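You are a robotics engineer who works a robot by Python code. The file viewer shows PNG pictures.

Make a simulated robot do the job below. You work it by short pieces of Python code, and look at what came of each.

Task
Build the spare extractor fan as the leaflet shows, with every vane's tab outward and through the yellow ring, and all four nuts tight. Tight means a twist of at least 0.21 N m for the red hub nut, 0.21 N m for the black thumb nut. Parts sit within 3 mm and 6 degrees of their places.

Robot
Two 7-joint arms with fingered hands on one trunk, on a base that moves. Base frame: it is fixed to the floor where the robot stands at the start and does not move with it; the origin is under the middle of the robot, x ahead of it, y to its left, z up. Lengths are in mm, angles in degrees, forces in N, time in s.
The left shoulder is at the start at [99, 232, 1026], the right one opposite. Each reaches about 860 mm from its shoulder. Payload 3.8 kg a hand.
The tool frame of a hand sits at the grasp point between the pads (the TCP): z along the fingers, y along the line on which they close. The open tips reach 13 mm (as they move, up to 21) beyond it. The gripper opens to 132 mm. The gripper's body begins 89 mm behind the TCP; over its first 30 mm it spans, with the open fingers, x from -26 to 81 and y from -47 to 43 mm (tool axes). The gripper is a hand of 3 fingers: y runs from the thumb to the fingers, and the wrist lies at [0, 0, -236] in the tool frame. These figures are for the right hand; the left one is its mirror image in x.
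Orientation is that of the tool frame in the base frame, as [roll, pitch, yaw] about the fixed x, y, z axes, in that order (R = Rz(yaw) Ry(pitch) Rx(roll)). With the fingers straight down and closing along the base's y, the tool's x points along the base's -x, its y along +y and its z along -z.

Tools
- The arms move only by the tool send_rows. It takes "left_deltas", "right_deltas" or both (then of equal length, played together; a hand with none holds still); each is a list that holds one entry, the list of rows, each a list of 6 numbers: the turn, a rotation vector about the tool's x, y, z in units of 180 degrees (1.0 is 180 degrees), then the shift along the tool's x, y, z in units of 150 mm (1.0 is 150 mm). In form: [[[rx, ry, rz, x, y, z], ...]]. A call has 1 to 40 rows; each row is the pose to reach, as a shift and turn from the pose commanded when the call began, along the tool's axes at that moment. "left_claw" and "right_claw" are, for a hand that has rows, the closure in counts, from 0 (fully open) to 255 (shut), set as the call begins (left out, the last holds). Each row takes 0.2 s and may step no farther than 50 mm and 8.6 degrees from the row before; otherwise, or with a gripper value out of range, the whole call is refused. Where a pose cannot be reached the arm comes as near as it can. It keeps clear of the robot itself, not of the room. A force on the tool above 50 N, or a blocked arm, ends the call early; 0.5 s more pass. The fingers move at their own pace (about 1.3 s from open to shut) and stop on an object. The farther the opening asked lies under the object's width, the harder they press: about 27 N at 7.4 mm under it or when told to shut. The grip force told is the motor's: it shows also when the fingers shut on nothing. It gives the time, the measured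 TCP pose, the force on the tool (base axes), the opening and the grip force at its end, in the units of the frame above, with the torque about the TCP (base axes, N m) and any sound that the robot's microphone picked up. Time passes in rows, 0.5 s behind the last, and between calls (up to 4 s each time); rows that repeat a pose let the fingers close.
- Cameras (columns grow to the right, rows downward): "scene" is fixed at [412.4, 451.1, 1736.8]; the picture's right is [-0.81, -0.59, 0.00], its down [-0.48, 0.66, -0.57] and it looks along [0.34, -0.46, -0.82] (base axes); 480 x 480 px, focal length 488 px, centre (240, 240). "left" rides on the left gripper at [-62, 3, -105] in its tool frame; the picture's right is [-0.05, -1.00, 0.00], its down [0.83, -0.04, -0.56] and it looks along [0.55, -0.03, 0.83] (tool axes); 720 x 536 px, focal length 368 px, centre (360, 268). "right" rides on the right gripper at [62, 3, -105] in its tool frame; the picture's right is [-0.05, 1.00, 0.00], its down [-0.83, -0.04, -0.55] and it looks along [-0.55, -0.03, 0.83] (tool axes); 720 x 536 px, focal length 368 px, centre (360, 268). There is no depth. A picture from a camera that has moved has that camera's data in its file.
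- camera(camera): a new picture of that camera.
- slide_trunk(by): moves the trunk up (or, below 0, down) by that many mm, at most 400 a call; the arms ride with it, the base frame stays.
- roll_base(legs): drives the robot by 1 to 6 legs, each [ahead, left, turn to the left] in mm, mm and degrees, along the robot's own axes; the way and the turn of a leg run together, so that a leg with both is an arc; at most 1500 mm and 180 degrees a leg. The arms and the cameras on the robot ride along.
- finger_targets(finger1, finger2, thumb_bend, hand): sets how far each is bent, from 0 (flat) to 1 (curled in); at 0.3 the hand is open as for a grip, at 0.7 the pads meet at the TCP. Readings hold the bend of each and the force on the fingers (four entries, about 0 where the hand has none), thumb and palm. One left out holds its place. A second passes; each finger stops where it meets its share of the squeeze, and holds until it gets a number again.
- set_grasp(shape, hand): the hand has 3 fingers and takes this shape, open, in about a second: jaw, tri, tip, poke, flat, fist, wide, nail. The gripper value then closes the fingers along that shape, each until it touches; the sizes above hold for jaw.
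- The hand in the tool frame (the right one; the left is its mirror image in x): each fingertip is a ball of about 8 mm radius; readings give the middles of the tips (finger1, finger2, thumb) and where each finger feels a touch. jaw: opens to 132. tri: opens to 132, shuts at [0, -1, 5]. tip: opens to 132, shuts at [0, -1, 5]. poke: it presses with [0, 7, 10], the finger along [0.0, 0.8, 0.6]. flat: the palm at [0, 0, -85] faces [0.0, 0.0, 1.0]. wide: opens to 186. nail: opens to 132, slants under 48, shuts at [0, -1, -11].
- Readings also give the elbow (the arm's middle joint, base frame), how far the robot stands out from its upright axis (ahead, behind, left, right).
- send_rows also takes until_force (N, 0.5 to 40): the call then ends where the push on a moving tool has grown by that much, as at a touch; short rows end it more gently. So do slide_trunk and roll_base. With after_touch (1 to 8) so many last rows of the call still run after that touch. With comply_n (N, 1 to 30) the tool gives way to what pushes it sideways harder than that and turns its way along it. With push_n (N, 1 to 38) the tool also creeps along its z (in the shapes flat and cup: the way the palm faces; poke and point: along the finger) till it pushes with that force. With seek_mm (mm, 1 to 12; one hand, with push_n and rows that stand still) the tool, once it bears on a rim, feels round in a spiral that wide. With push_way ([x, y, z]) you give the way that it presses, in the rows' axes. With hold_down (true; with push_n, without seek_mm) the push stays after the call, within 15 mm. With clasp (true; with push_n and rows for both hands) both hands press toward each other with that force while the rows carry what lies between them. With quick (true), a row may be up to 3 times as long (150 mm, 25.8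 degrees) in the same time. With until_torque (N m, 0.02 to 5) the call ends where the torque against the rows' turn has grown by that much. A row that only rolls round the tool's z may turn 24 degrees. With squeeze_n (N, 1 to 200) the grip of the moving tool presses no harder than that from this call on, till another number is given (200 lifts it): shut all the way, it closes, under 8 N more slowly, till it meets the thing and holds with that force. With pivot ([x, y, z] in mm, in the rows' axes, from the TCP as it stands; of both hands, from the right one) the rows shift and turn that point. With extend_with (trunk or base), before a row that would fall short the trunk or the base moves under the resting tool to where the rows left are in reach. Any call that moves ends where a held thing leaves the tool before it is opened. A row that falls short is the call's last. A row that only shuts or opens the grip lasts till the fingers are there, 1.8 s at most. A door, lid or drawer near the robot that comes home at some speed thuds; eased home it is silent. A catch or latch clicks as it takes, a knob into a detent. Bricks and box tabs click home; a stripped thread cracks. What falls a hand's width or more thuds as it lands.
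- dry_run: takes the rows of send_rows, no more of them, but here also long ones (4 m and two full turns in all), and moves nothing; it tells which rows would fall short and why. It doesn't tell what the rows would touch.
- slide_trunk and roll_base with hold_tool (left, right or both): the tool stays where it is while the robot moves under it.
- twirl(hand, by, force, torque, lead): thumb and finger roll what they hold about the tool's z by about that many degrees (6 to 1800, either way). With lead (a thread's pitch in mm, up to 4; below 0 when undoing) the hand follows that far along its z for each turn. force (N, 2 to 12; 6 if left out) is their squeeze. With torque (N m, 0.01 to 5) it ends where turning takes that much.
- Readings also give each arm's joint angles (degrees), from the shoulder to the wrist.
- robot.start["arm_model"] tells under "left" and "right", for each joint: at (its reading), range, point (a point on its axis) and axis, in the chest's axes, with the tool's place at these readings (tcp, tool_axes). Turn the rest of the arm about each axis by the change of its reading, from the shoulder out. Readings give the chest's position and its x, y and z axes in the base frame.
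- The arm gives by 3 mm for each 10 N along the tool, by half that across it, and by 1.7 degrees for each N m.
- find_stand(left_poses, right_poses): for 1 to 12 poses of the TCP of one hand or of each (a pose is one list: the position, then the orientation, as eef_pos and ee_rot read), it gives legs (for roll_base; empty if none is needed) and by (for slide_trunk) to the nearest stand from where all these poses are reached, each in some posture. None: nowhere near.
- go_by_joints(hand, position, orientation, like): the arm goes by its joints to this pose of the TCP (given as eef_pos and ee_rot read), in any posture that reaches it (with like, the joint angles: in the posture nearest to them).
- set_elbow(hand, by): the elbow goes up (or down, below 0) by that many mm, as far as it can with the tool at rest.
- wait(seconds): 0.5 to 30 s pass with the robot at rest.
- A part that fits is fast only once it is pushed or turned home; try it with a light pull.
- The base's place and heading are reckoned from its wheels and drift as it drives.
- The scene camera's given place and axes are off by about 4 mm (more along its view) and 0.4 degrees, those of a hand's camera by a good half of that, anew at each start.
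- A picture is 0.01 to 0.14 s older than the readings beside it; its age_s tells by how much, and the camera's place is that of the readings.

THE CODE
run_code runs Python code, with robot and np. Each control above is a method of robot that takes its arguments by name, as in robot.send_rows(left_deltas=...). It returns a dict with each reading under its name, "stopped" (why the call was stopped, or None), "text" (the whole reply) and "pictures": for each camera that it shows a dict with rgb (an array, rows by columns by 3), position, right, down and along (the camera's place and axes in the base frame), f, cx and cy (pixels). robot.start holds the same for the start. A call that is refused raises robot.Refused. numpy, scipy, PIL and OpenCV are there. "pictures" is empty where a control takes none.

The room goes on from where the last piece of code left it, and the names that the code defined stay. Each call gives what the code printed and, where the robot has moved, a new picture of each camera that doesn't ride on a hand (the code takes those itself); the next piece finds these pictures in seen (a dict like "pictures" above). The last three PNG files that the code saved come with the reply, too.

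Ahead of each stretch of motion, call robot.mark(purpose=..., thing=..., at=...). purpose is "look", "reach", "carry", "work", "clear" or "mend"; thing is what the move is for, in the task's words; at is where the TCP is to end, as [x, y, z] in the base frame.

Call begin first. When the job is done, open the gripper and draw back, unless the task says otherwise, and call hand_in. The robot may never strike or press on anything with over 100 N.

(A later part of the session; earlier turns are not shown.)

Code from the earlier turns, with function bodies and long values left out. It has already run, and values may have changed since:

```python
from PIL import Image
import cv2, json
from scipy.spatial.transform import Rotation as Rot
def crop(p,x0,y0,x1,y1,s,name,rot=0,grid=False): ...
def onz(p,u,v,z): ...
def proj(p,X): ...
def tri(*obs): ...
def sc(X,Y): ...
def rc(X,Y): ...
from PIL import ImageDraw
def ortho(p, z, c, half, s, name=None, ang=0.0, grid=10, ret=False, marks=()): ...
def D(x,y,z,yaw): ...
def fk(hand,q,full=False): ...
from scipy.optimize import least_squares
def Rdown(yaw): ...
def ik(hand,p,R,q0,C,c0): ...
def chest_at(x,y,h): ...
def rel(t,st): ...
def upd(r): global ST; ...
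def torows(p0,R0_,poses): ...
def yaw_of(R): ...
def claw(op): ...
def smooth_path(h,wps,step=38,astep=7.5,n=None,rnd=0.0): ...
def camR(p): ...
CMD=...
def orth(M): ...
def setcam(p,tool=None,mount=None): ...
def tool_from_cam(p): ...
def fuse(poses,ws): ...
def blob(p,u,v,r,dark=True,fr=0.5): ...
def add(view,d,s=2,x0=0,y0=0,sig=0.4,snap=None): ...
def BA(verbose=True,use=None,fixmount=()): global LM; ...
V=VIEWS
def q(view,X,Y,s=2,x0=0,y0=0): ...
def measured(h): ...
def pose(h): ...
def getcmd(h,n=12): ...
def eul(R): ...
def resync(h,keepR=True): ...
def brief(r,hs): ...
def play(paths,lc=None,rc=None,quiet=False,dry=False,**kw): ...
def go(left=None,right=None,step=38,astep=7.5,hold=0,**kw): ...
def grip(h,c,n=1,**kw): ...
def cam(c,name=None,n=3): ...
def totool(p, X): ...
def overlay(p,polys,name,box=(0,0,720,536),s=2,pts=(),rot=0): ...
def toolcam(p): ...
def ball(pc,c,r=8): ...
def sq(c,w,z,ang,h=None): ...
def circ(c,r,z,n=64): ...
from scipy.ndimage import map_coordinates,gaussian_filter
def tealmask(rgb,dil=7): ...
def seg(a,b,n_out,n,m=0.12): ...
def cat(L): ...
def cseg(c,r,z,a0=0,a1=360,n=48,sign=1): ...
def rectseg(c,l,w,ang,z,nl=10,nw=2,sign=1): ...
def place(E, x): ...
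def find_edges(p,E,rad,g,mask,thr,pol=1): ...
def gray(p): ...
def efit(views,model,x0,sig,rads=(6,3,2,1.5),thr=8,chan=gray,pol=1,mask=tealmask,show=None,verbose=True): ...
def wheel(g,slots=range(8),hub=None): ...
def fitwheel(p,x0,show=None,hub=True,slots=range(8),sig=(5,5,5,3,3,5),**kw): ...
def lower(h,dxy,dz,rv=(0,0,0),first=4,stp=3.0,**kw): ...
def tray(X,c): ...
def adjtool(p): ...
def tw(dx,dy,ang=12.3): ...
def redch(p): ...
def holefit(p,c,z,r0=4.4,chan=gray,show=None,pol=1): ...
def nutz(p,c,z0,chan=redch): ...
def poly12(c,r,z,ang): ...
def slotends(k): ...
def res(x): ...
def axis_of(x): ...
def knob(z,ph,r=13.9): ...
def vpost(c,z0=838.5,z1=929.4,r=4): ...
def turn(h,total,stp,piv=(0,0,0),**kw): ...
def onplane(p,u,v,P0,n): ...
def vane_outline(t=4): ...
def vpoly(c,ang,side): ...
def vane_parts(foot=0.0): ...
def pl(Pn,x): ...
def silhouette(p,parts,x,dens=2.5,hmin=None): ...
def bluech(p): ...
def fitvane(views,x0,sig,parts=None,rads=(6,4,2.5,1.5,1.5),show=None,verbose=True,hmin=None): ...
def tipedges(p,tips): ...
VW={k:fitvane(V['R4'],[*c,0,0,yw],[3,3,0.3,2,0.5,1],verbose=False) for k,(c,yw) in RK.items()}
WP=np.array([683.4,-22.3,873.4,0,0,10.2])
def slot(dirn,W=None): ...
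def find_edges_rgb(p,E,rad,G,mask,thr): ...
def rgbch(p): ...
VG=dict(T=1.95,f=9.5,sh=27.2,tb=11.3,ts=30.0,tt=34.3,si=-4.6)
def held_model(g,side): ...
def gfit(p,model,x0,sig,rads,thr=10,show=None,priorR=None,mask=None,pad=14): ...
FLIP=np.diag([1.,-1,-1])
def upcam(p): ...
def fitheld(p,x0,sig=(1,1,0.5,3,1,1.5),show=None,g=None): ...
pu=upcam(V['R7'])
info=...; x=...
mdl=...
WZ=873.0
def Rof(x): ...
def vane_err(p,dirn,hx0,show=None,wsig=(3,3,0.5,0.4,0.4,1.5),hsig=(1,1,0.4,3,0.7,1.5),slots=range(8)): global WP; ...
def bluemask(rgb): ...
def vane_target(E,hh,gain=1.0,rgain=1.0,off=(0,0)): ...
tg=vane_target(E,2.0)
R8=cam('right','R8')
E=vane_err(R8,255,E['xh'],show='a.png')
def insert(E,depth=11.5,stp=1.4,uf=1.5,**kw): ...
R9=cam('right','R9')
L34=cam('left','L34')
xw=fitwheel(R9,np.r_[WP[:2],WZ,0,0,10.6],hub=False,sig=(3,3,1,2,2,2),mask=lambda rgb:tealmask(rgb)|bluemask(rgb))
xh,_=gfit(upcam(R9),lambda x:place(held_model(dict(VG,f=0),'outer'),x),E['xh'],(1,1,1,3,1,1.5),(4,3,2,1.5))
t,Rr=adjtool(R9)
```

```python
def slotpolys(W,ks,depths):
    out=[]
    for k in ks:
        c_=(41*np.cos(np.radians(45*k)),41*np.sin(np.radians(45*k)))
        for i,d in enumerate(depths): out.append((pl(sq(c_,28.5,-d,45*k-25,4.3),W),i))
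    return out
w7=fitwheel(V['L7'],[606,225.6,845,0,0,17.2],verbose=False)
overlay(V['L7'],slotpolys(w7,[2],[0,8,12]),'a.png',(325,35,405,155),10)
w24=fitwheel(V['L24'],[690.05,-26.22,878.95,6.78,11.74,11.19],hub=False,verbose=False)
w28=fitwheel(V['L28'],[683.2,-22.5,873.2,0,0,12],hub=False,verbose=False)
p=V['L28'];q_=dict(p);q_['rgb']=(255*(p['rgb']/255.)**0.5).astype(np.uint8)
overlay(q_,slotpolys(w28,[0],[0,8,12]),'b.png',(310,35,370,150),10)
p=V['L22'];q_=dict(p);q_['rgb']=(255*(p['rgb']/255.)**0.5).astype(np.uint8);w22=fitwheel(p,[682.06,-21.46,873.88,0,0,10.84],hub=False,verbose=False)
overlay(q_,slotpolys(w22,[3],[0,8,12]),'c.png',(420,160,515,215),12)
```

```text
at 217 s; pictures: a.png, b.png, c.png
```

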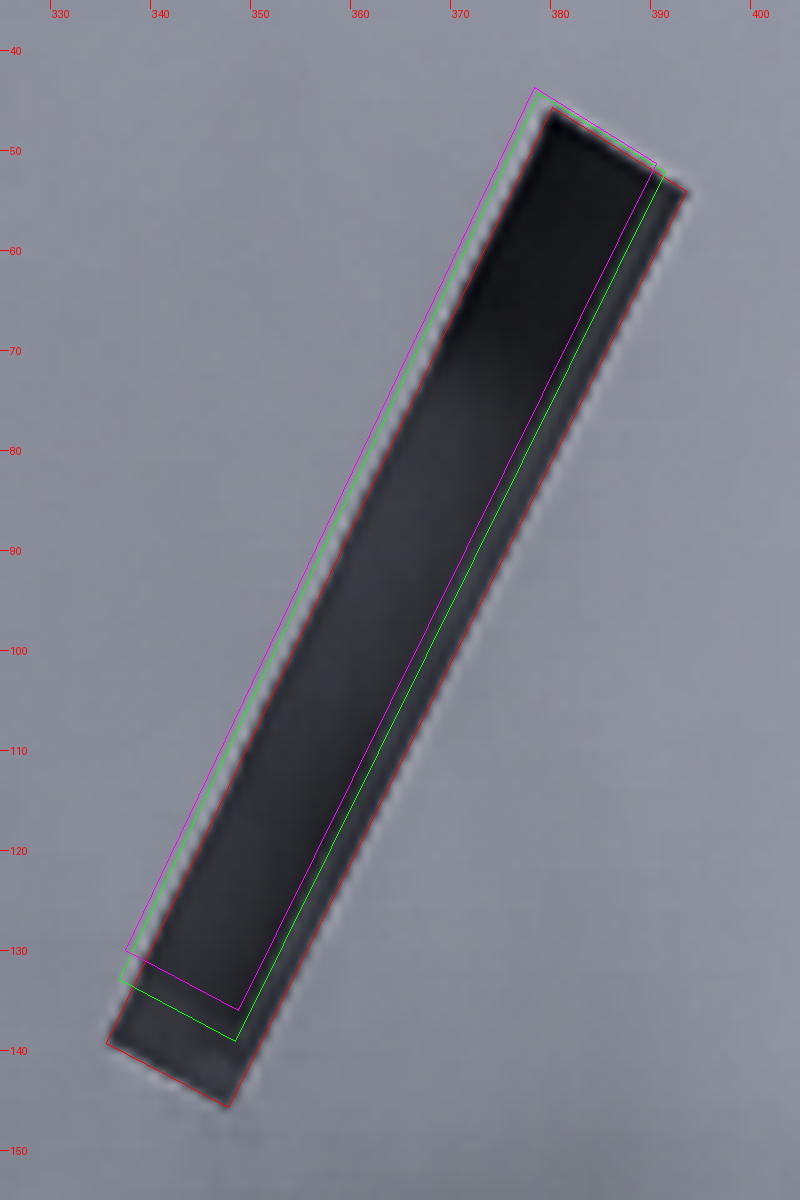

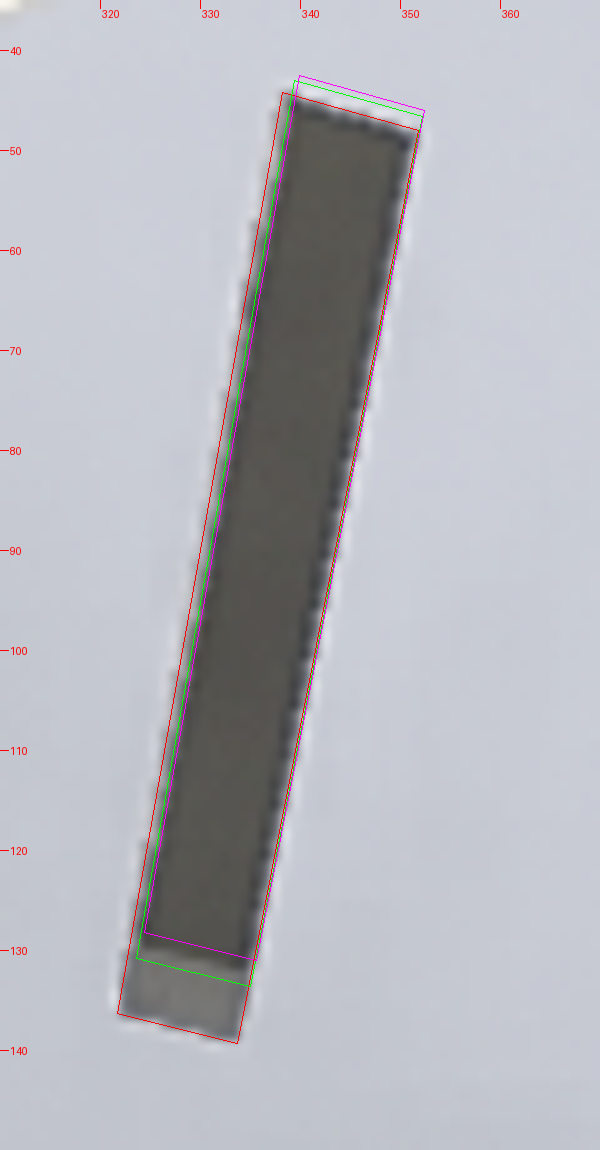

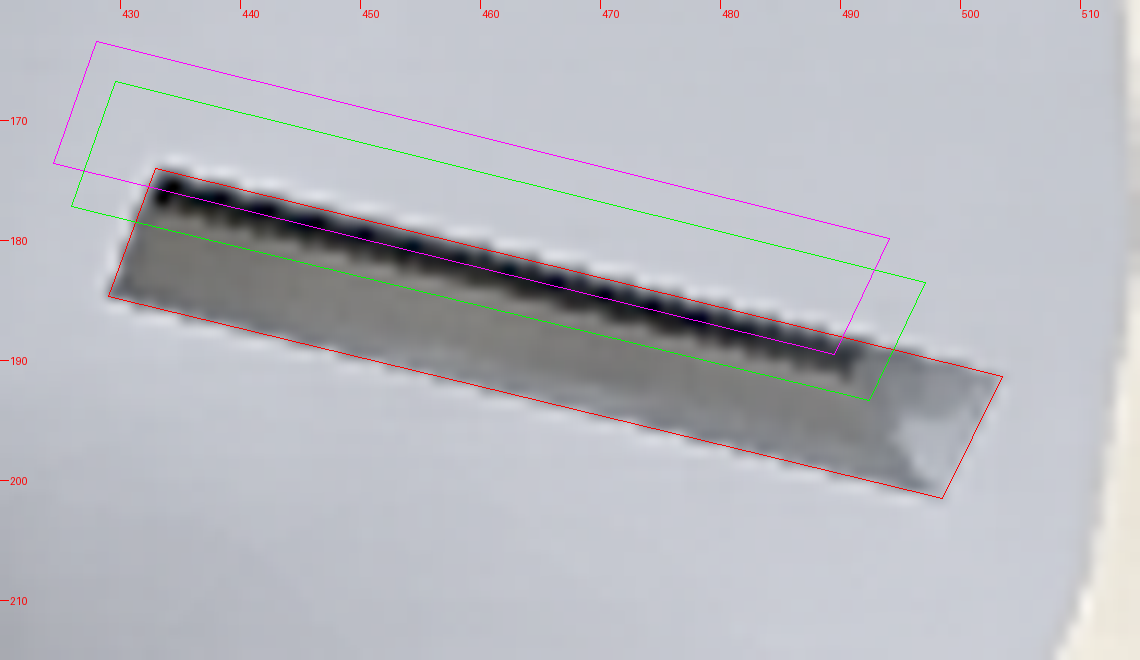

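```python
robot.mark(purpose="clear",thing="vane",at=[691,-62.8,935])
r=grip('right',claw(10))
R10=cam('right','R10');crop(R10,260,130,450,320,5,'a.png')
xh2,_=gfit(upcam(R10),lambda x:place(held_model(dict(VG,f=0),'outer'),x),xh,(0.3,1,2,3,1,1.5),(5,3,2,1.5));print(xh2)
def hoverpose(k,z=915):
    x=VW[k];u=np.array([np.cos(np.radians(x[5])),np.sin(np.radians(x[5]))]);v=np.array([-u[1],u[0]])
    ang=11.9 if abs(x[5]-12)<5 else 191.9
    return np.r_[x[:2]+0.7*u-0.6*v,z],ang
p,Rr=CMD['right'];hp,ang=hoverpose('f1',905)
robot.mark(purpose="reach",thing="vane",at=[float(hp[0]),float(hp[1]),864])
r=go(right=[(p+[0,0,14],Rr),(p+[0,0,38],255),((800,-20,938),215),(hp+[-4,-2,22],ang),(hp,ang)],rc=claw(11))
R11=cam('right','R11');crop(R11,0,0,720,536,2,'b.png')
L35=cam('left','L35');crop(L35,200,340,380,520,5,'c.png',rot=180)
```

```text
right pos [691.6, -62.7, 895.0] rot [177.5, 0.8, -104.1] err [ 0.9  0.3 -0. ] F [0.1, 0.0, -0.2] T [0.02, 0.0, -0.01] open 8.7 grip 0.0
   ['clock: 218.0'] | stopped: None
   tips [[12.5, 13.1, 4.7], [-11.6, 13.4, 5.9], [-0.3, -14.3, 4.0]] ff [0.0, 0.0, 0.0, 0.0, 0.0, 0.1] {}
cam R10 tool [691.12 -62.21 894.8 ] camerr [ 0.5  1.9 -0.6]
[ -0.71   1.3  -19.46   2.44  -1.93  -0.04]
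right pos [877.7, 13.6, 905.3] rot [179.7, 0.0, -168.1] err [ 0.4 -0.5  0.3] F [0.2, -0.7, -0.3] T [0.0, 0.03, 0.01] open 9.9 grip 0.0
   ['clock: 220.9'] | stopped: None
cam R11 tool [877.78  14.07 904.49] camerr [ 1.   0.2 -1.6]
cam L35 tool [690.91 250.52 989.15] camerr [ 1.1  0.3 -1.7]
at 221 s; pictures: scene, a.png, b.png, c.png
```

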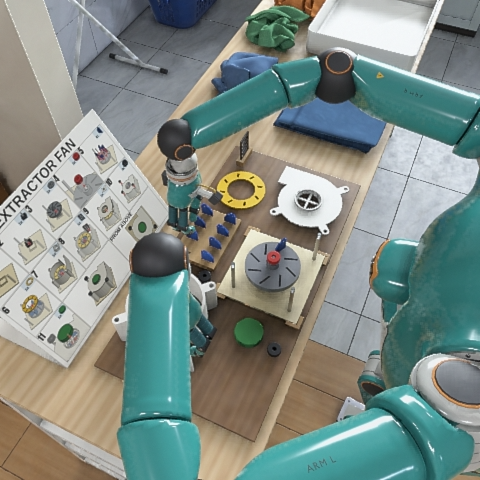

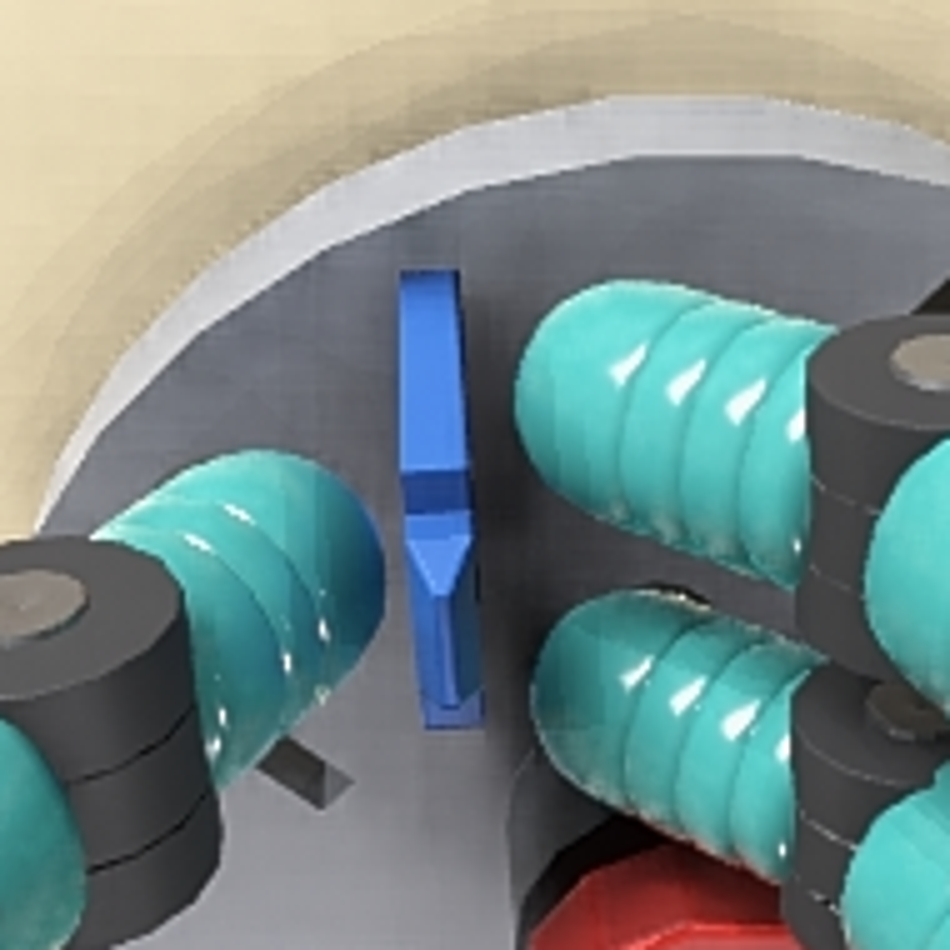

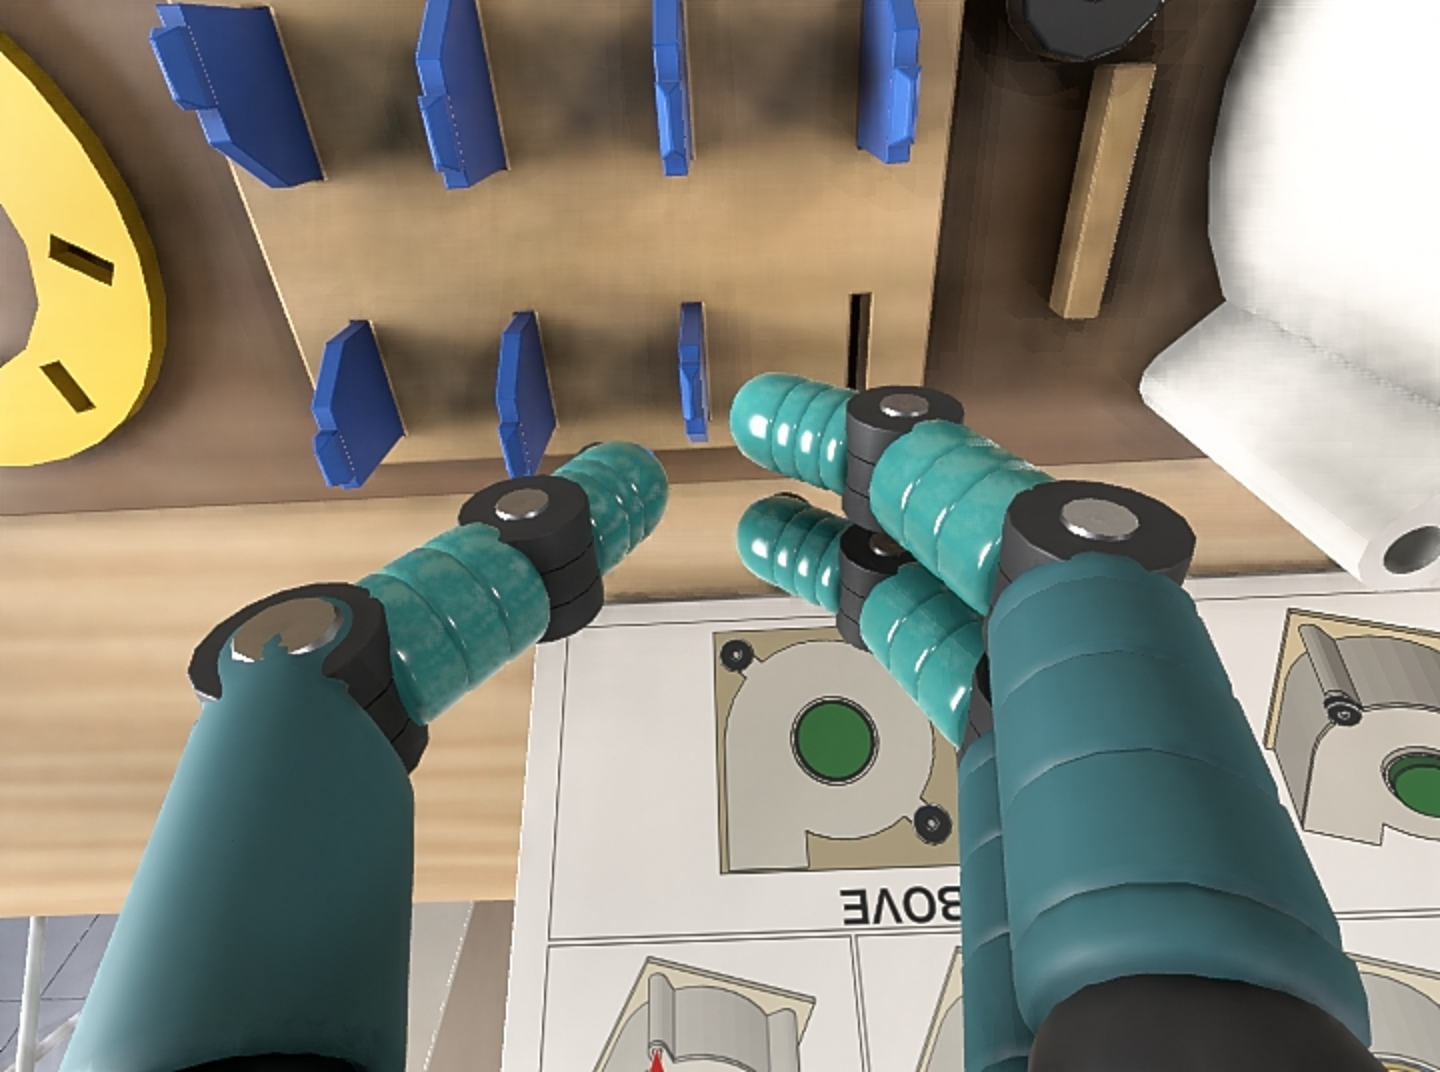

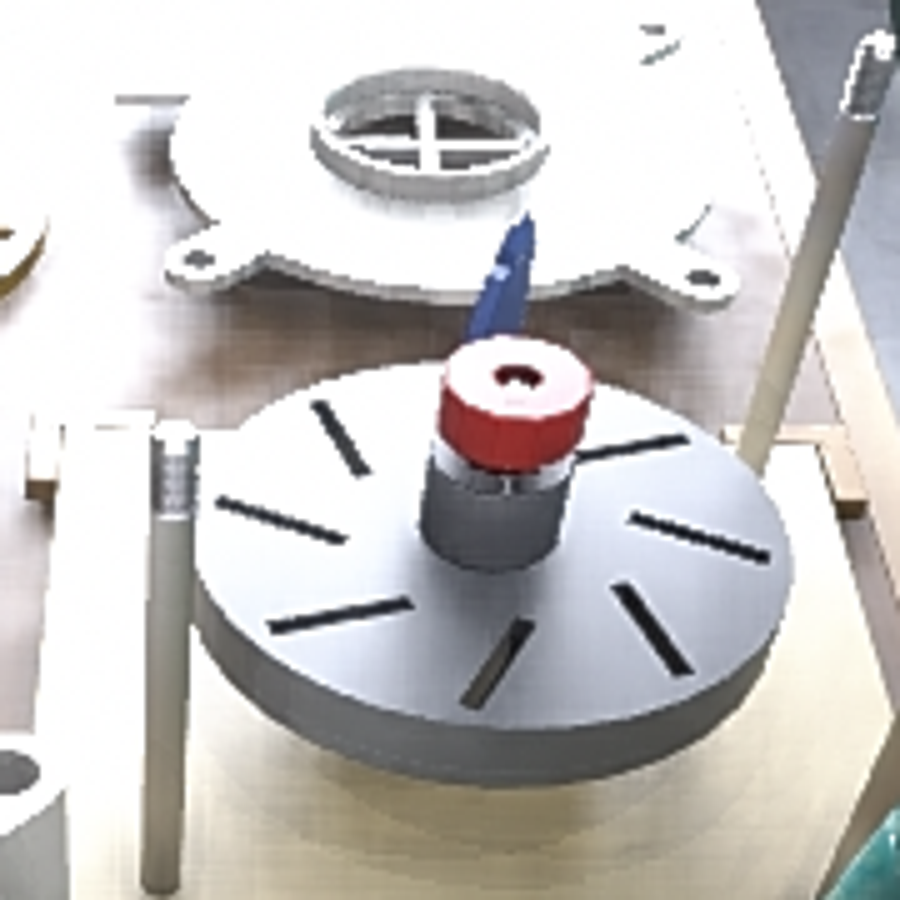

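```python
p=V['R11'];q_=dict(p);q_['rgb']=(255*(p['rgb']/255.)**0.6).astype(np.uint8)
a0=onz(p,425.5,147.5,843.7);a1=onz(p,436,146.5,843.7);print(a0,a1,np.linalg.norm(a0-a1))
c0_=(a0+a1)/2+np.r_[tw(14.4,0,11.9),0]
overlay(q_,[(sq(c0_,28.8,843.7-d,11.9,np.linalg.norm(a0-a1)),i) for i,d in enumerate((0,10,13))],'a.png',(410,135,450,200),18)
TH=1.95
for k in ('f1','f2','f3','n0','n1','n2','n3'):
    x=fitvane(p,VW[k],[3,3,0.3,2,0.5,1]);print('   ',k,totool(p,x[:3]),x[:2]-VW[k][:2])
```

```text
[857.18  44.02 843.7 ] [856.02  48.54 843.7 ] 4.667446511852362
vane [878.64  11.38 843.46  -1.61  -0.25 191.  ] local tilt(u,v) [ 1.63 -0.09] n 45 / 45 mad 0.45
    f1 [-0.24 -2.96 61.02] [ 0.52 -2.29]
vane [886.32 -24.84 843.38   0.68  -0.09  12.52] local tilt(u,v) [ 0.65 -0.23] n 70 / 70 mad 0.25
    f2 [ -0.28 -39.98  61.01] [ 0.26 -1.22]
vane [894.67 -62.07 843.11  -0.06  -0.26  11.54] local tilt(u,v) [-0.11 -0.24] n 76 / 76 mad 0.12
    f3 [ -0.77 -78.14  61.19] [ 0.57 -1.15]
vane [814.11  36.71 843.52  -1.16  -0.2   12.38] local tilt(u,v) [-1.17  0.06] n 66 / 86 mad 0.09
    n0 [57.67 35.14 61.02] [ 0.68 -2.05]
vane [821.9    0.27 843.54   1.14   0.41  12.41] local tilt(u,v) [1.2  0.15] n 55 / 67 mad 0.15
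    n1 [57.57 -2.12 60.91] [ 0.46 -1.24]
vane [829.93 -36.93 843.33   0.99   0.3   12.24] local tilt(u,v) [1.03 0.08] n 79 / 89 mad 0.1
    n2 [ 57.39 -40.18  61.01] [ 0.48 -1.12]
vane [837.9  -74.35 842.9   -1.04   0.91 191.41] local tilt(u,v) [ 0.82 -1.11] n 102 / 110 mad 0.14
    n3 [ 57.31 -78.44  61.35] [ 0.5  -1.15]
at 221 s; pictures: a.png
```

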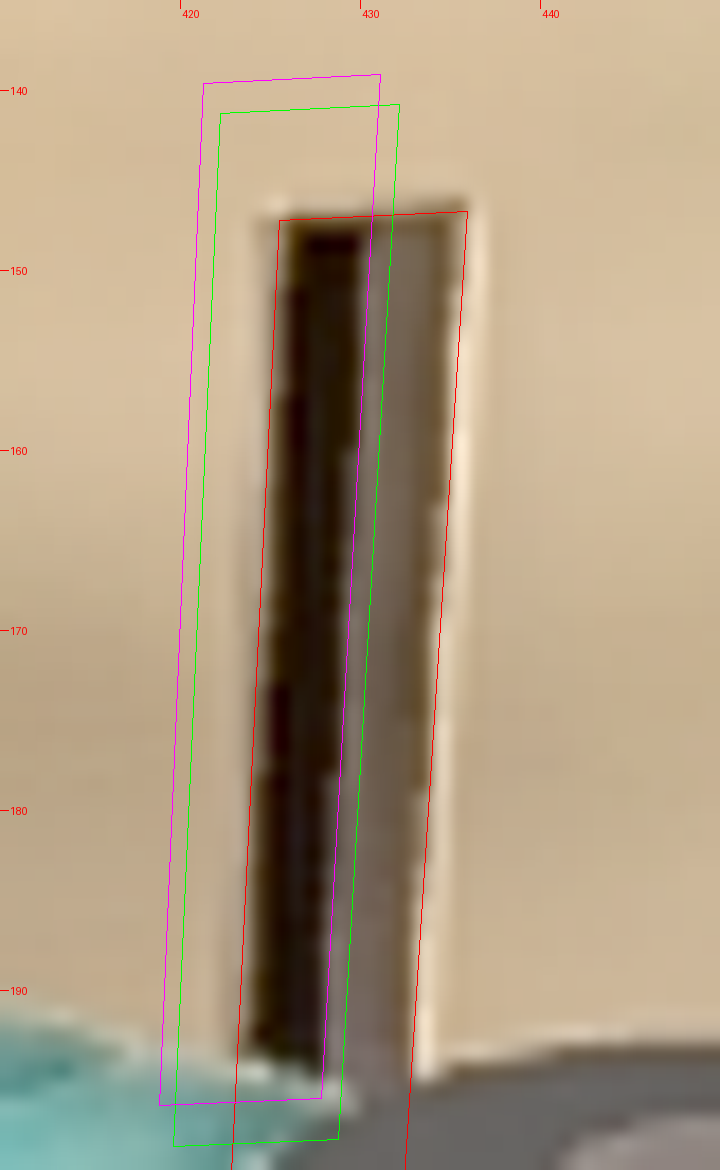

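```python
for k in VW: VW[k][:2]+=[0.3,-0.6]
def pick_check(h,name=None):
    p=cam(h,name);side='outer' if h=='right' else 'inner'
    x,info=gfit(upcam(p),lambda x:place(held_model(dict(VG,f=0),side),x),[-0.8,0.5,-20.2,0,0,0],(1.5,2,0.5,1.5,0.5,1),(7,4,3,2,1.5),show=True)
    print('  in rack',x,info['n'],info['mad']);return x,info,p
def carry_vane(h,dirn,mid,hx=(-1.3,1.3,-20.1,2.3,-0.5,0),hh=7.0,ztr=942):
    sc_,sy=slot(dirn);p,Rr=CMD[h];y0=yaw_of(Rr)%360
    sy=sy+360*round((dirn-sy)/360)
    hx=np.array(hx,float);Ru=Rof([0,0,0,0,0,sy])@Rof(hx).T;foot=pl(np.array([[0,0,-VG['f']]]),hx)[0]
    pe=np.r_[sc_[:2],WZ+hh]-Ru@foot;Re=Ru@FLIP
    robot.mark(purpose="carry",thing="vane",at=[float(pe[0]),float(pe[1]),895])
    up=[(p+[0,0,z],Rr) for z in (1.5,4,8,14,24,40)]
    keep=CMD[h];CMD[h]=up[-1]
    m=np.r_[mid[:2],ztr]
    path=smooth_path(h,[(p+[0,0,56],Rr),(m,Rdown(mid[2])),(np.r_[pe[:2]+(m[:2]-pe[:2])*0.1,ztr],Re),(pe+[0,0,18],Re),(pe,Re)])
    CMD[h]=keep
    return play({h:up+path})
p,Rr=CMD['right']
r=go(right=[(p+Rr@np.array([0.7,-1.2,0])+[0,0,-41],Rr)],step=16)
xr,info,_=pick_check('right','R12')
if abs(xr[0]+0.8)<1.6 and abs(xr[1])<2.5:
    r=grip('right',255,squeeze_n=10)
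    r=carry_vane('right',210,(790,-15,200))
    R13=cam('right','R13');E=vane_err(R13,210,[xr[0]-0.5,1.3,xr[2],2.3,-0.5,0],show='a.png',slots=[0,1,2,3,4,5,7]);crop(R13,150,80,570,400,3,'b.png')
```

```text
right pos [876.7, 13.8, 864.4] rot [179.7, 0.1, -168.1] err [-0.2  1.   0.4] F [1.2, -0.2, -0.1] T [-0.06, -0.03, -0.03] open 9.9 grip 0.1
   ['clock: 222.3'] | stopped: None
cam R12 tool [877.14  13.76 864.07] camerr [ 0.8  1.9 -0.1]
  in rack [ -0.65   1.64 -19.41  -0.22  -0.81   0.76] 59 0.26
right pos [876.8, 13.5, 864.2] rot [179.7, 0.1, -168.1] err [-0.1  0.7  0.2] F [0.1, -0.7, -0.4] T [0.02, 0.05, 0.03] open 0.2 grip 10.3
   ['clock: 223.2'] | stopped: None
   tips [[11.9, 6.8, 5.0], [-11.8, 7.3, 4.4], [-0.7, -8.8, 4.2]] ff [3.9, 4.3, 0.0, 0.0, 8.5, 0.1] {'right_touch': [[12.1, 1.0, 4.4], [-11.8, 2.3, 4.2], [-0.1, -2.3, 4.1]]}
right pos [657.6, -56.6, 911.4] rot [177.5, 0.7, -149.6] err [-0.9 -0.3  1. ] F [0.3, -0.4, 0.6] T [-0.02, 0.02, 0.0] open 0.2 grip 10.2
   ['clock: 226.8'] | stopped: None
cam R13 tool [658.06 -55.45 910.45] camerr [-0.5  2.5 -0.6]
held [ -1.14   1.14 -19.19   3.25  -0.92   0.23] 54 / 59 mad 0.23 sd [0.16 0.11 0.33 0.17 0.22 0.39]
fit [684.28 -19.93 872.3   -0.03   0.06  10.68] 
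  +- [0.2  0.19 0.41 0.23 0.26 0.11] n 53 / 168 mad 0.11
  foot vs slot (u,v,h) [2.22 0.32 8.61] rot [ 0.82 -0.3  -0.12]
at 227 s; pictures: scene, a.png, b.png
```

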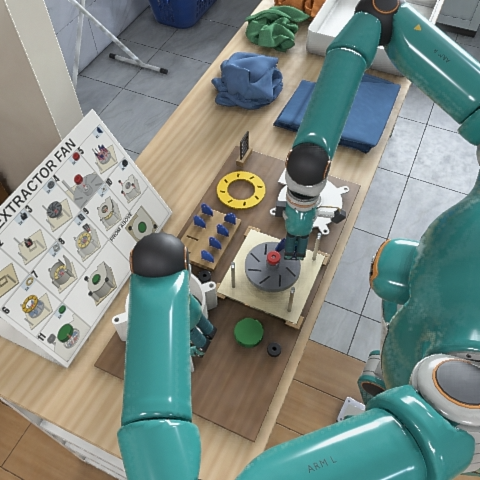

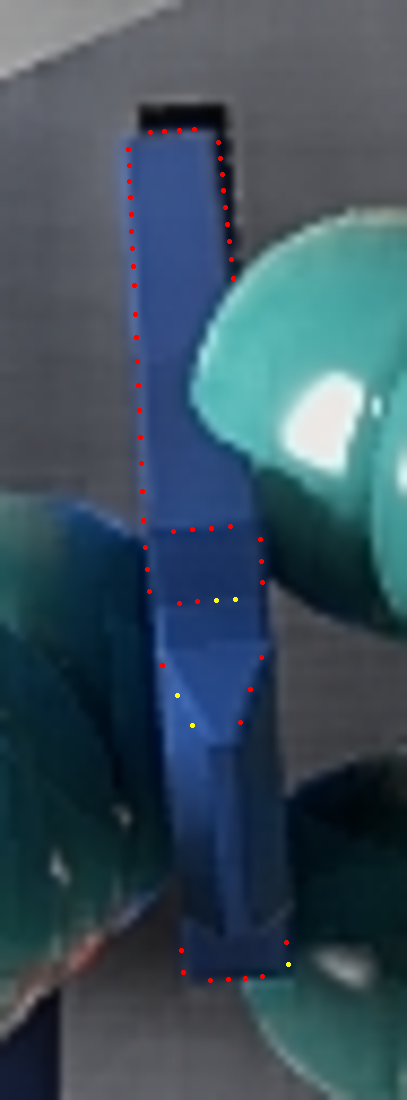

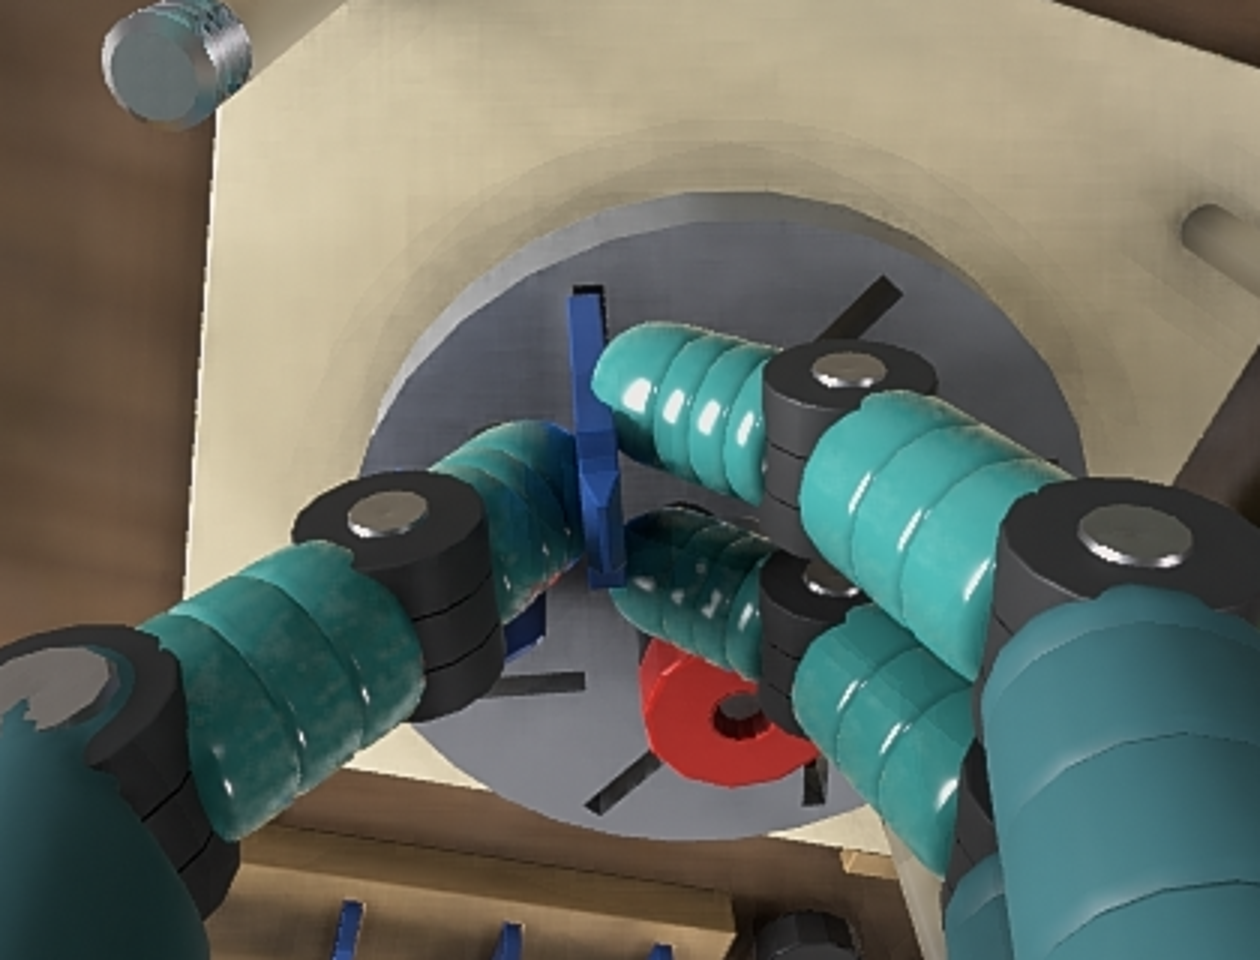

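```python
WP[:2]=[684.1,-20.7];WP[5]=10.7;WZ=872.5
DONE=[6]
def free(): return [k for k in range(8) if k not in DONE]
r=go(right=[vane_target(E,2.6)],step=4,astep=1.5)
R14=cam('right','R14');E=vane_err(R14,210,E['xh'],show='a.png',slots=free())
if abs(E['d'][0])<0.8 and abs(E['d'][1])<0.8:
    z0=CMD['right'][0][2];r=insert(E,depth=10)
    print('depth',z0-CMD['right'][0][2]-E['d'][2])
    R15=cam('right','R15');crop(R15,260,130,450,320,5,'b.png')
```

```text
right pos [659.8, -55.5, 904.1] rot [176.5, 0.7, -149.6] err [-0.5 -0.2 -0.3] F [-0.5, 0.6, -0.5] T [-0.01, 0.0, -0.01] open 0.2 grip 10.3
   ['clock: 227.9'] | stopped: None
cam R14 tool [659.71 -55.06 904.16] camerr [-1.3  0.8 -0.5]
held [ -0.34   1.42 -18.88   3.78  -2.06   0.24] 55 / 59 mad 0.18 sd [0.17 0.1  0.34 0.17 0.23 0.33]
fit [684.19 -20.78 872.7   -0.05  -0.    10.7 ] 
  +- [0.17 0.18 0.35 0.21 0.27 0.13] n 52 / 168 mad 0.1
  foot vs slot (u,v,h) [1.03 0.02 2.21] rot [ 0.39 -1.3  -0.02]
at 228 s; pictures: scene, a.png
```

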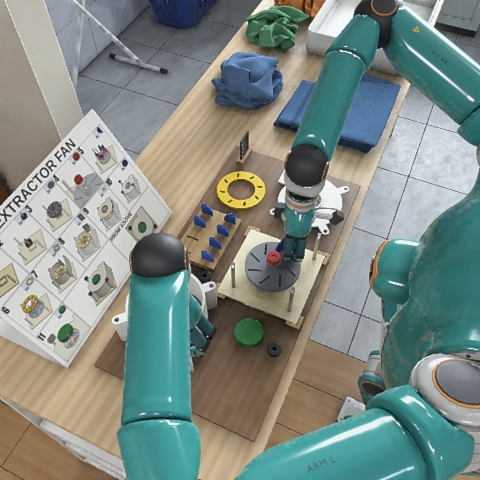

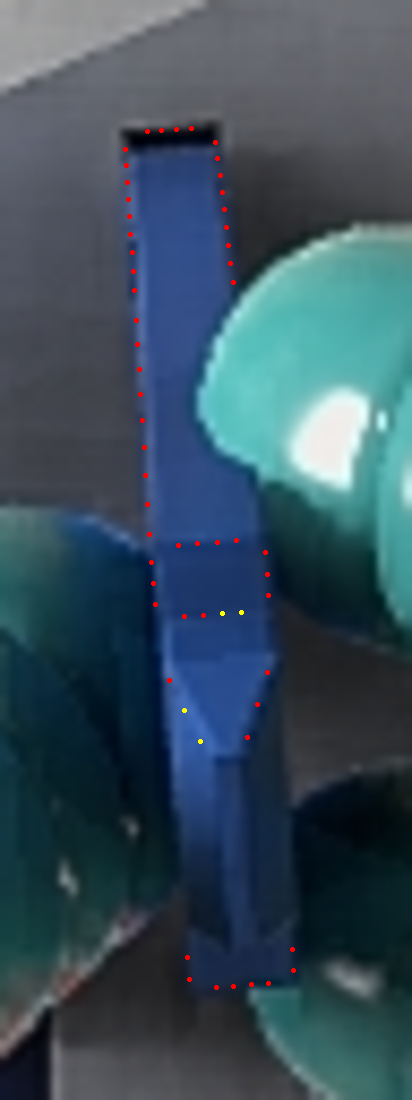

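```python
def fitheld(p,x0,sig=(1,1,0.5,3,1,1.5),show=None,g=None,rads=(4,3,2,1.5,1.5)):
    side='outer' if p['hand']=='right' else 'inner';E=held_model(g or VG,side)
    x,info=gfit(upcam(p),lambda x:place(E,x),x0,sig,rads,show=show)
    print('held',x,info['n'],'/',info['N'],'mad',info['mad']);return x,info
def vane_err(p,dirn,hx0,show=None,wsig=(3,3,0.5,0.4,0.4,1.5),hsig=(1,1,0.4,3,0.7,1.5),slots=range(8),near=False):
    h=p['hand'];t,Rr=adjtool(p)
    xh,info=fitheld(p,hx0,(0.15,0.3,0.15,1,0.2,0.5) if near else hsig,show=show,rads=(1.25,1.25) if near else (4,3,2,1.5,1.5))
    w0=WP.copy();w0[2]=WZ;w0[3:5]=0
    xw=fitwheel(p,w0,hub=False,sig=wsig,slots=slots,mask=lambda rgb:tealmask(rgb)|bluemask(rgb),rads=(5,3,2,1.5))
    Ru=Rr@FLIP;foot=t+Ru@pl(np.array([[0,0,-VG['f']]]),xh)[0];Rv=Ru@Rof(xh)
    c_,sy=slot(dirn,xw);Rs=Rof(np.r_[0,0,0,0,0,sy])
    d=Rs.T@(foot-c_);rv=np.degrees(Rot.from_matrix(Rs.T@Rv).as_rotvec())
    print('  foot vs slot (u,v,h)',d,'rot',rv)
    return dict(xh=xh,xw=xw,foot=foot,Rv=Rv,c=c_,Rs=Rs,d=d,rv=rv,t=t,R=Rr,hand=h)
E=vane_err(R14,210,[-1.14,1.14,-19.19,3.25,-0.92,0.23],show='a.png',slots=free(),near=True)
if abs(E['d'][0])<0.8 and abs(E['d'][1])<0.8:
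    z0=CMD['right'][0][2];r=insert(E,depth=10)
    print('depth',z0-CMD['right'][0][2]-E['d'][2])
    R15=cam('right','R15');crop(R15,260,130,450,320,5,'b.png')
```

```text
held [ -1.14   1.39 -19.18   3.71  -0.94   0.31] 55 / 59 mad 0.17
fit [684.19 -20.78 872.7   -0.05  -0.    10.7 ] 
  +- [0.17 0.18 0.35 0.21 0.27 0.13] n 52 / 168 mad 0.1
  foot vs slot (u,v,h) [ 0.03 -0.03  1.92] rot [ 0.33 -0.18  0.01]
right pos [660.9, -55.4, 894.5] rot [176.5, 0.7, -149.6] err [ 0.5 -0.  -1.5] F [-1.1, 0.1, -0.9] T [-0.06, 0.0, 0.0] open 0.2 grip 10.9
   ['clock: 230.3', "stopped in row 9 (right hand): the force on the tool changed by as much as was asked; the commanded pose now lies on the row's line, as far along as the tool got"] | stopped: stopped in row 9 (right hand): the force on the tool changed by as much as was asked; the commanded pose now lies on the row's line, as far along as the tool got
depth 6.536850371592436
cam R15 tool [660.34 -55.28 895.12] camerr [-0.5  0.3 -1.2]
at 230 s; pictures: scene, a.png, b.png
```

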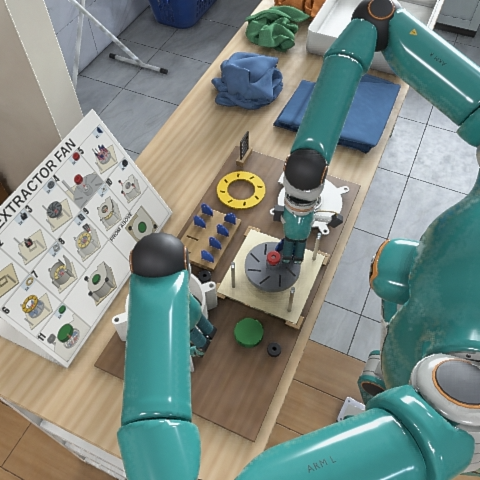

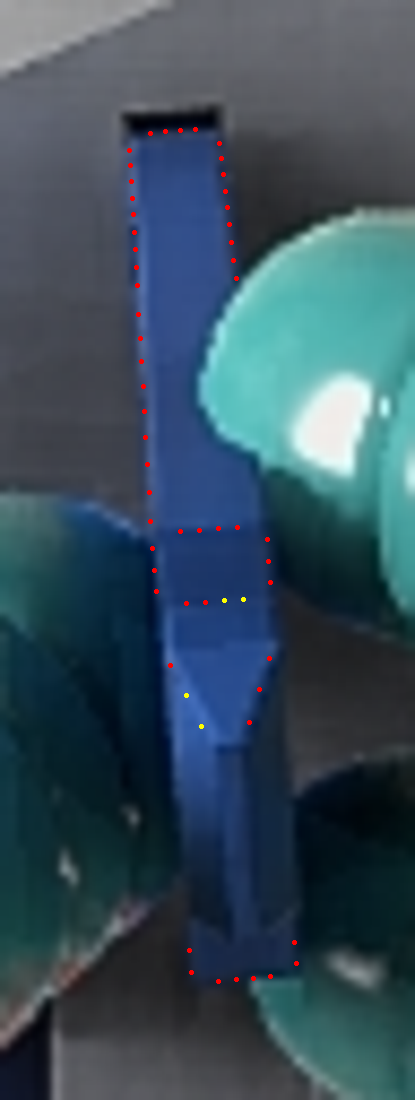

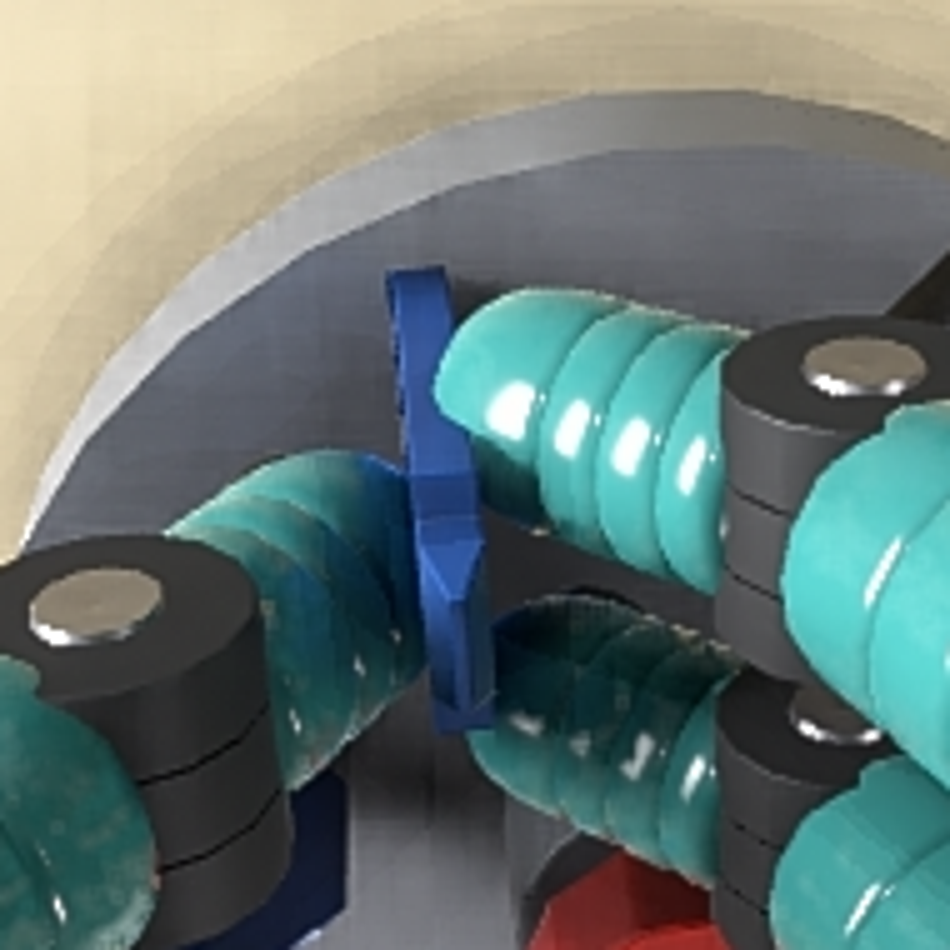

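```python
def seat(p,E):
    """height of the vane's shoulder over the wheel, from the picture"""
    side='outer' if p['hand']=='right' else 'inner';t,Rr=adjtool(p);w0=E['xw']
    xw=fitwheel(p,w0,hub=False,sig=(2,2,0.6,1,1,1),slots=free(),mask=lambda rgb:tealmask(rgb)|bluemask(rgb),rads=(4,2,1.5),verbose=False)
    base=t+Rr@FLIP@E['xh'][:3];print('  wheel',xw,' shoulder over wheel',base[2]+27.2-xw[2])
def next_vane(h,k,via,op=11,ybias=-0.6,zg=864.0,out=0.7):
    x=VW[k];u=np.array([np.cos(np.radians(x[5])),np.sin(np.radians(x[5]))]);v=np.array([-u[1],u[0]])
    ang=12.0 if abs(x[5]-12)<5 else 192.0;g=np.r_[x[:2]+out*u+ybias*v,zg]
    robot.mark(purpose="reach",thing="vane",at=g.round(1).tolist())
    p,Rr=CMD[h];y0=yaw_of(Rr)
    w=[(p+[0,0,14],Rr),(p+[0,0,40],y0)]+via+[(np.r_[g[:2],925],ang),(np.r_[g[:2],897],ang)]
    path=smooth_path(h,[((a,Rdown(b)) if np.isscalar(b) else (a,b)) for a,b in w])
    path=path[:-1]+[(np.r_[g[:2],z],Rdown(ang)) for z in (895,883,873,zg+3,zg)]
    return {h:path},claw(op)
def place_vane(h,dirn,xr,tag,hx=None):
    hx=hx if hx is not None else [xr[0]-0.5,1.3,xr[2],3.0,-0.7,0]
    p=cam(h,tag+'a');E=vane_err(p,dirn,hx,show='a.png',slots=free())
    if abs(E['d'][0])>4 or abs(E['d'][1])>4 or abs(E['rv']).max()>5: print('odd');return E,False
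    go(**{h:[vane_target(E,2.6)]},step=4,astep=1.5)
    p=cam(h,tag+'b');E=vane_err(p,dirn,E['xh'],show='b.png',slots=free(),near=True)
    if abs(E['d'][0])>0.8 or abs(E['d'][1])>0.8: print('not aligned');return E,False
    z0=measured(h)[0][2];r=insert(E,depth=10);print('depth',z0-measured(h)[0][2]-E['d'][2])
    p=cam(h,tag+'c');crop(p,260,130,450,320,5,'c.png');seat(p,E)
    return E,True
seat(R15,E);DONE.append(5)
robot.mark(purpose="clear",thing="vane",at=[660,-55,935])
r=grip('right',claw(9))
pa,cl=next_vane('right','n3',[((760,-65,938),200)],op=9,ybias=0.5)
r=play(pa)
xr,info,p=pick_check('right','R16');crop(p,200,100,520,340,3,'a.png')
if abs(xr[0]+0.8)<1.8 and abs(xr[1])<2.5:
    r=grip('right',255,squeeze_n=10)
    r=carry_vane('right',165,(745,-50,178),hx=(xr[0]-0.5,1.3,xr[2],3.0,-0.7,0))
    E,ok=place_vane('right',165,xr,'R17')
```

```text
wheel [684.47 -21.35 872.82  -0.01   0.09  11.12]  shoulder over wheel 30.288260146135485
right pos [661.2, -55.2, 894.5] rot [176.4, 0.8, -149.6] err [ 0.8  0.2 -1.5] F [0.5, -0.9, -0.5] T [0.0, 0.0, 0.01] open 6.7 grip 0.0
   ['clock: 231.4'] | stopped: None
   tips [[12.3, 12.6, 4.9], [-12.6, 11.2, 6.1], [-0.2, -13.4, 4.0]] ff [0.1, 0.0, 0.1, 0.0, 0.0, 0.0] {}
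right pos [838.3, -73.5, 864.1] rot [-180.0, -0.1, -167.9] err [1.2 0.9 0.1] F [-0.5, -0.2, 0.7] T [0.03, -0.01, 0.03] open 7.4 grip 0.0
   ['clock: 234.1'] | stopped: None
cam R16 tool [837.78 -73.69 863.91] camerr [ 1.   1.4 -0.3]
  in rack [  0.12  -0.73 -19.64  -0.5   -0.78   0.45] 57 0.22
right pos [838.0, -73.2, 863.7] rot [-180.0, -0.1, -167.9] err [ 0.9  1.2 -0.3] F [0.4, -0.3, 0.0] T [0.03, 0.0, -0.02] open 0.3 grip 9.8
   ['clock: 235.1'] | stopped: None
   tips [[11.2, 7.9, 5.2], [-12.3, 7.1, 5.2], [-0.1, -8.9, 4.2]] ff [4.2, 4.9, 0.0, 0.0, 8.7, 0.1] {'right_touch': [[11.4, 1.7, 6.0], [-10.9, 2.8, 4.8], [0.7, -2.4, 4.3]]}
right pos [641.9, -27.9, 910.8] rot [176.9, 0.6, 165.8] err [-1.4 -0.   1.3] F [0.5, -0.1, -0.7] T [0.01, -0.01, -0.01] open 0.1 grip 9.5
   ['clock: 238.4'] | stopped: None
cam R17a tool [642.51 -27.57 909.88] camerr [-1.1  0.9  0.2]
held [ -0.68   1.81 -19.33   5.08  -0.4    0.03] 49 / 59 mad 0.27
fit [684.59 -21.34 871.85  -0.16  -0.11  10.98] 
  +- [0.19 0.07 0.3  0.26 0.23 0.08] n 45 / 144 mad 0.08
  foot vs slot (u,v,h) [1.22 0.06 8.39] rot [ 2.03  0.24 -0.2 ]
right pos [644.7, -28.2, 903.9] rot [174.7, 0.2, 165.7] err [0.4 1.  0.2] F [0.3, -0.6, 0.7] T [-0.02, -0.02, -0.01] open 0.0 grip 10.0
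   ['clock: 239.5'] | stopped: None
cam R17b tool [644.45 -28.5  903.91] camerr [0.1 1.2 0.4]
held [ -0.82   1.34 -19.22   3.91  -0.53  -0.47] 34 / 59 mad 0.31
fit [684.45 -21.04 872.38  -0.02   0.03  11.1 ] 
  +- [0.17 0.06 0.25 0.23 0.2  0.08] n 48 / 144 mad 0.1
  foot vs slot (u,v,h) [-1.05 -1.08  1.95] rot [-1.22 -0.15 -0.79]
not aligned
at 240 s; pictures: scene, a.png, b.png
```

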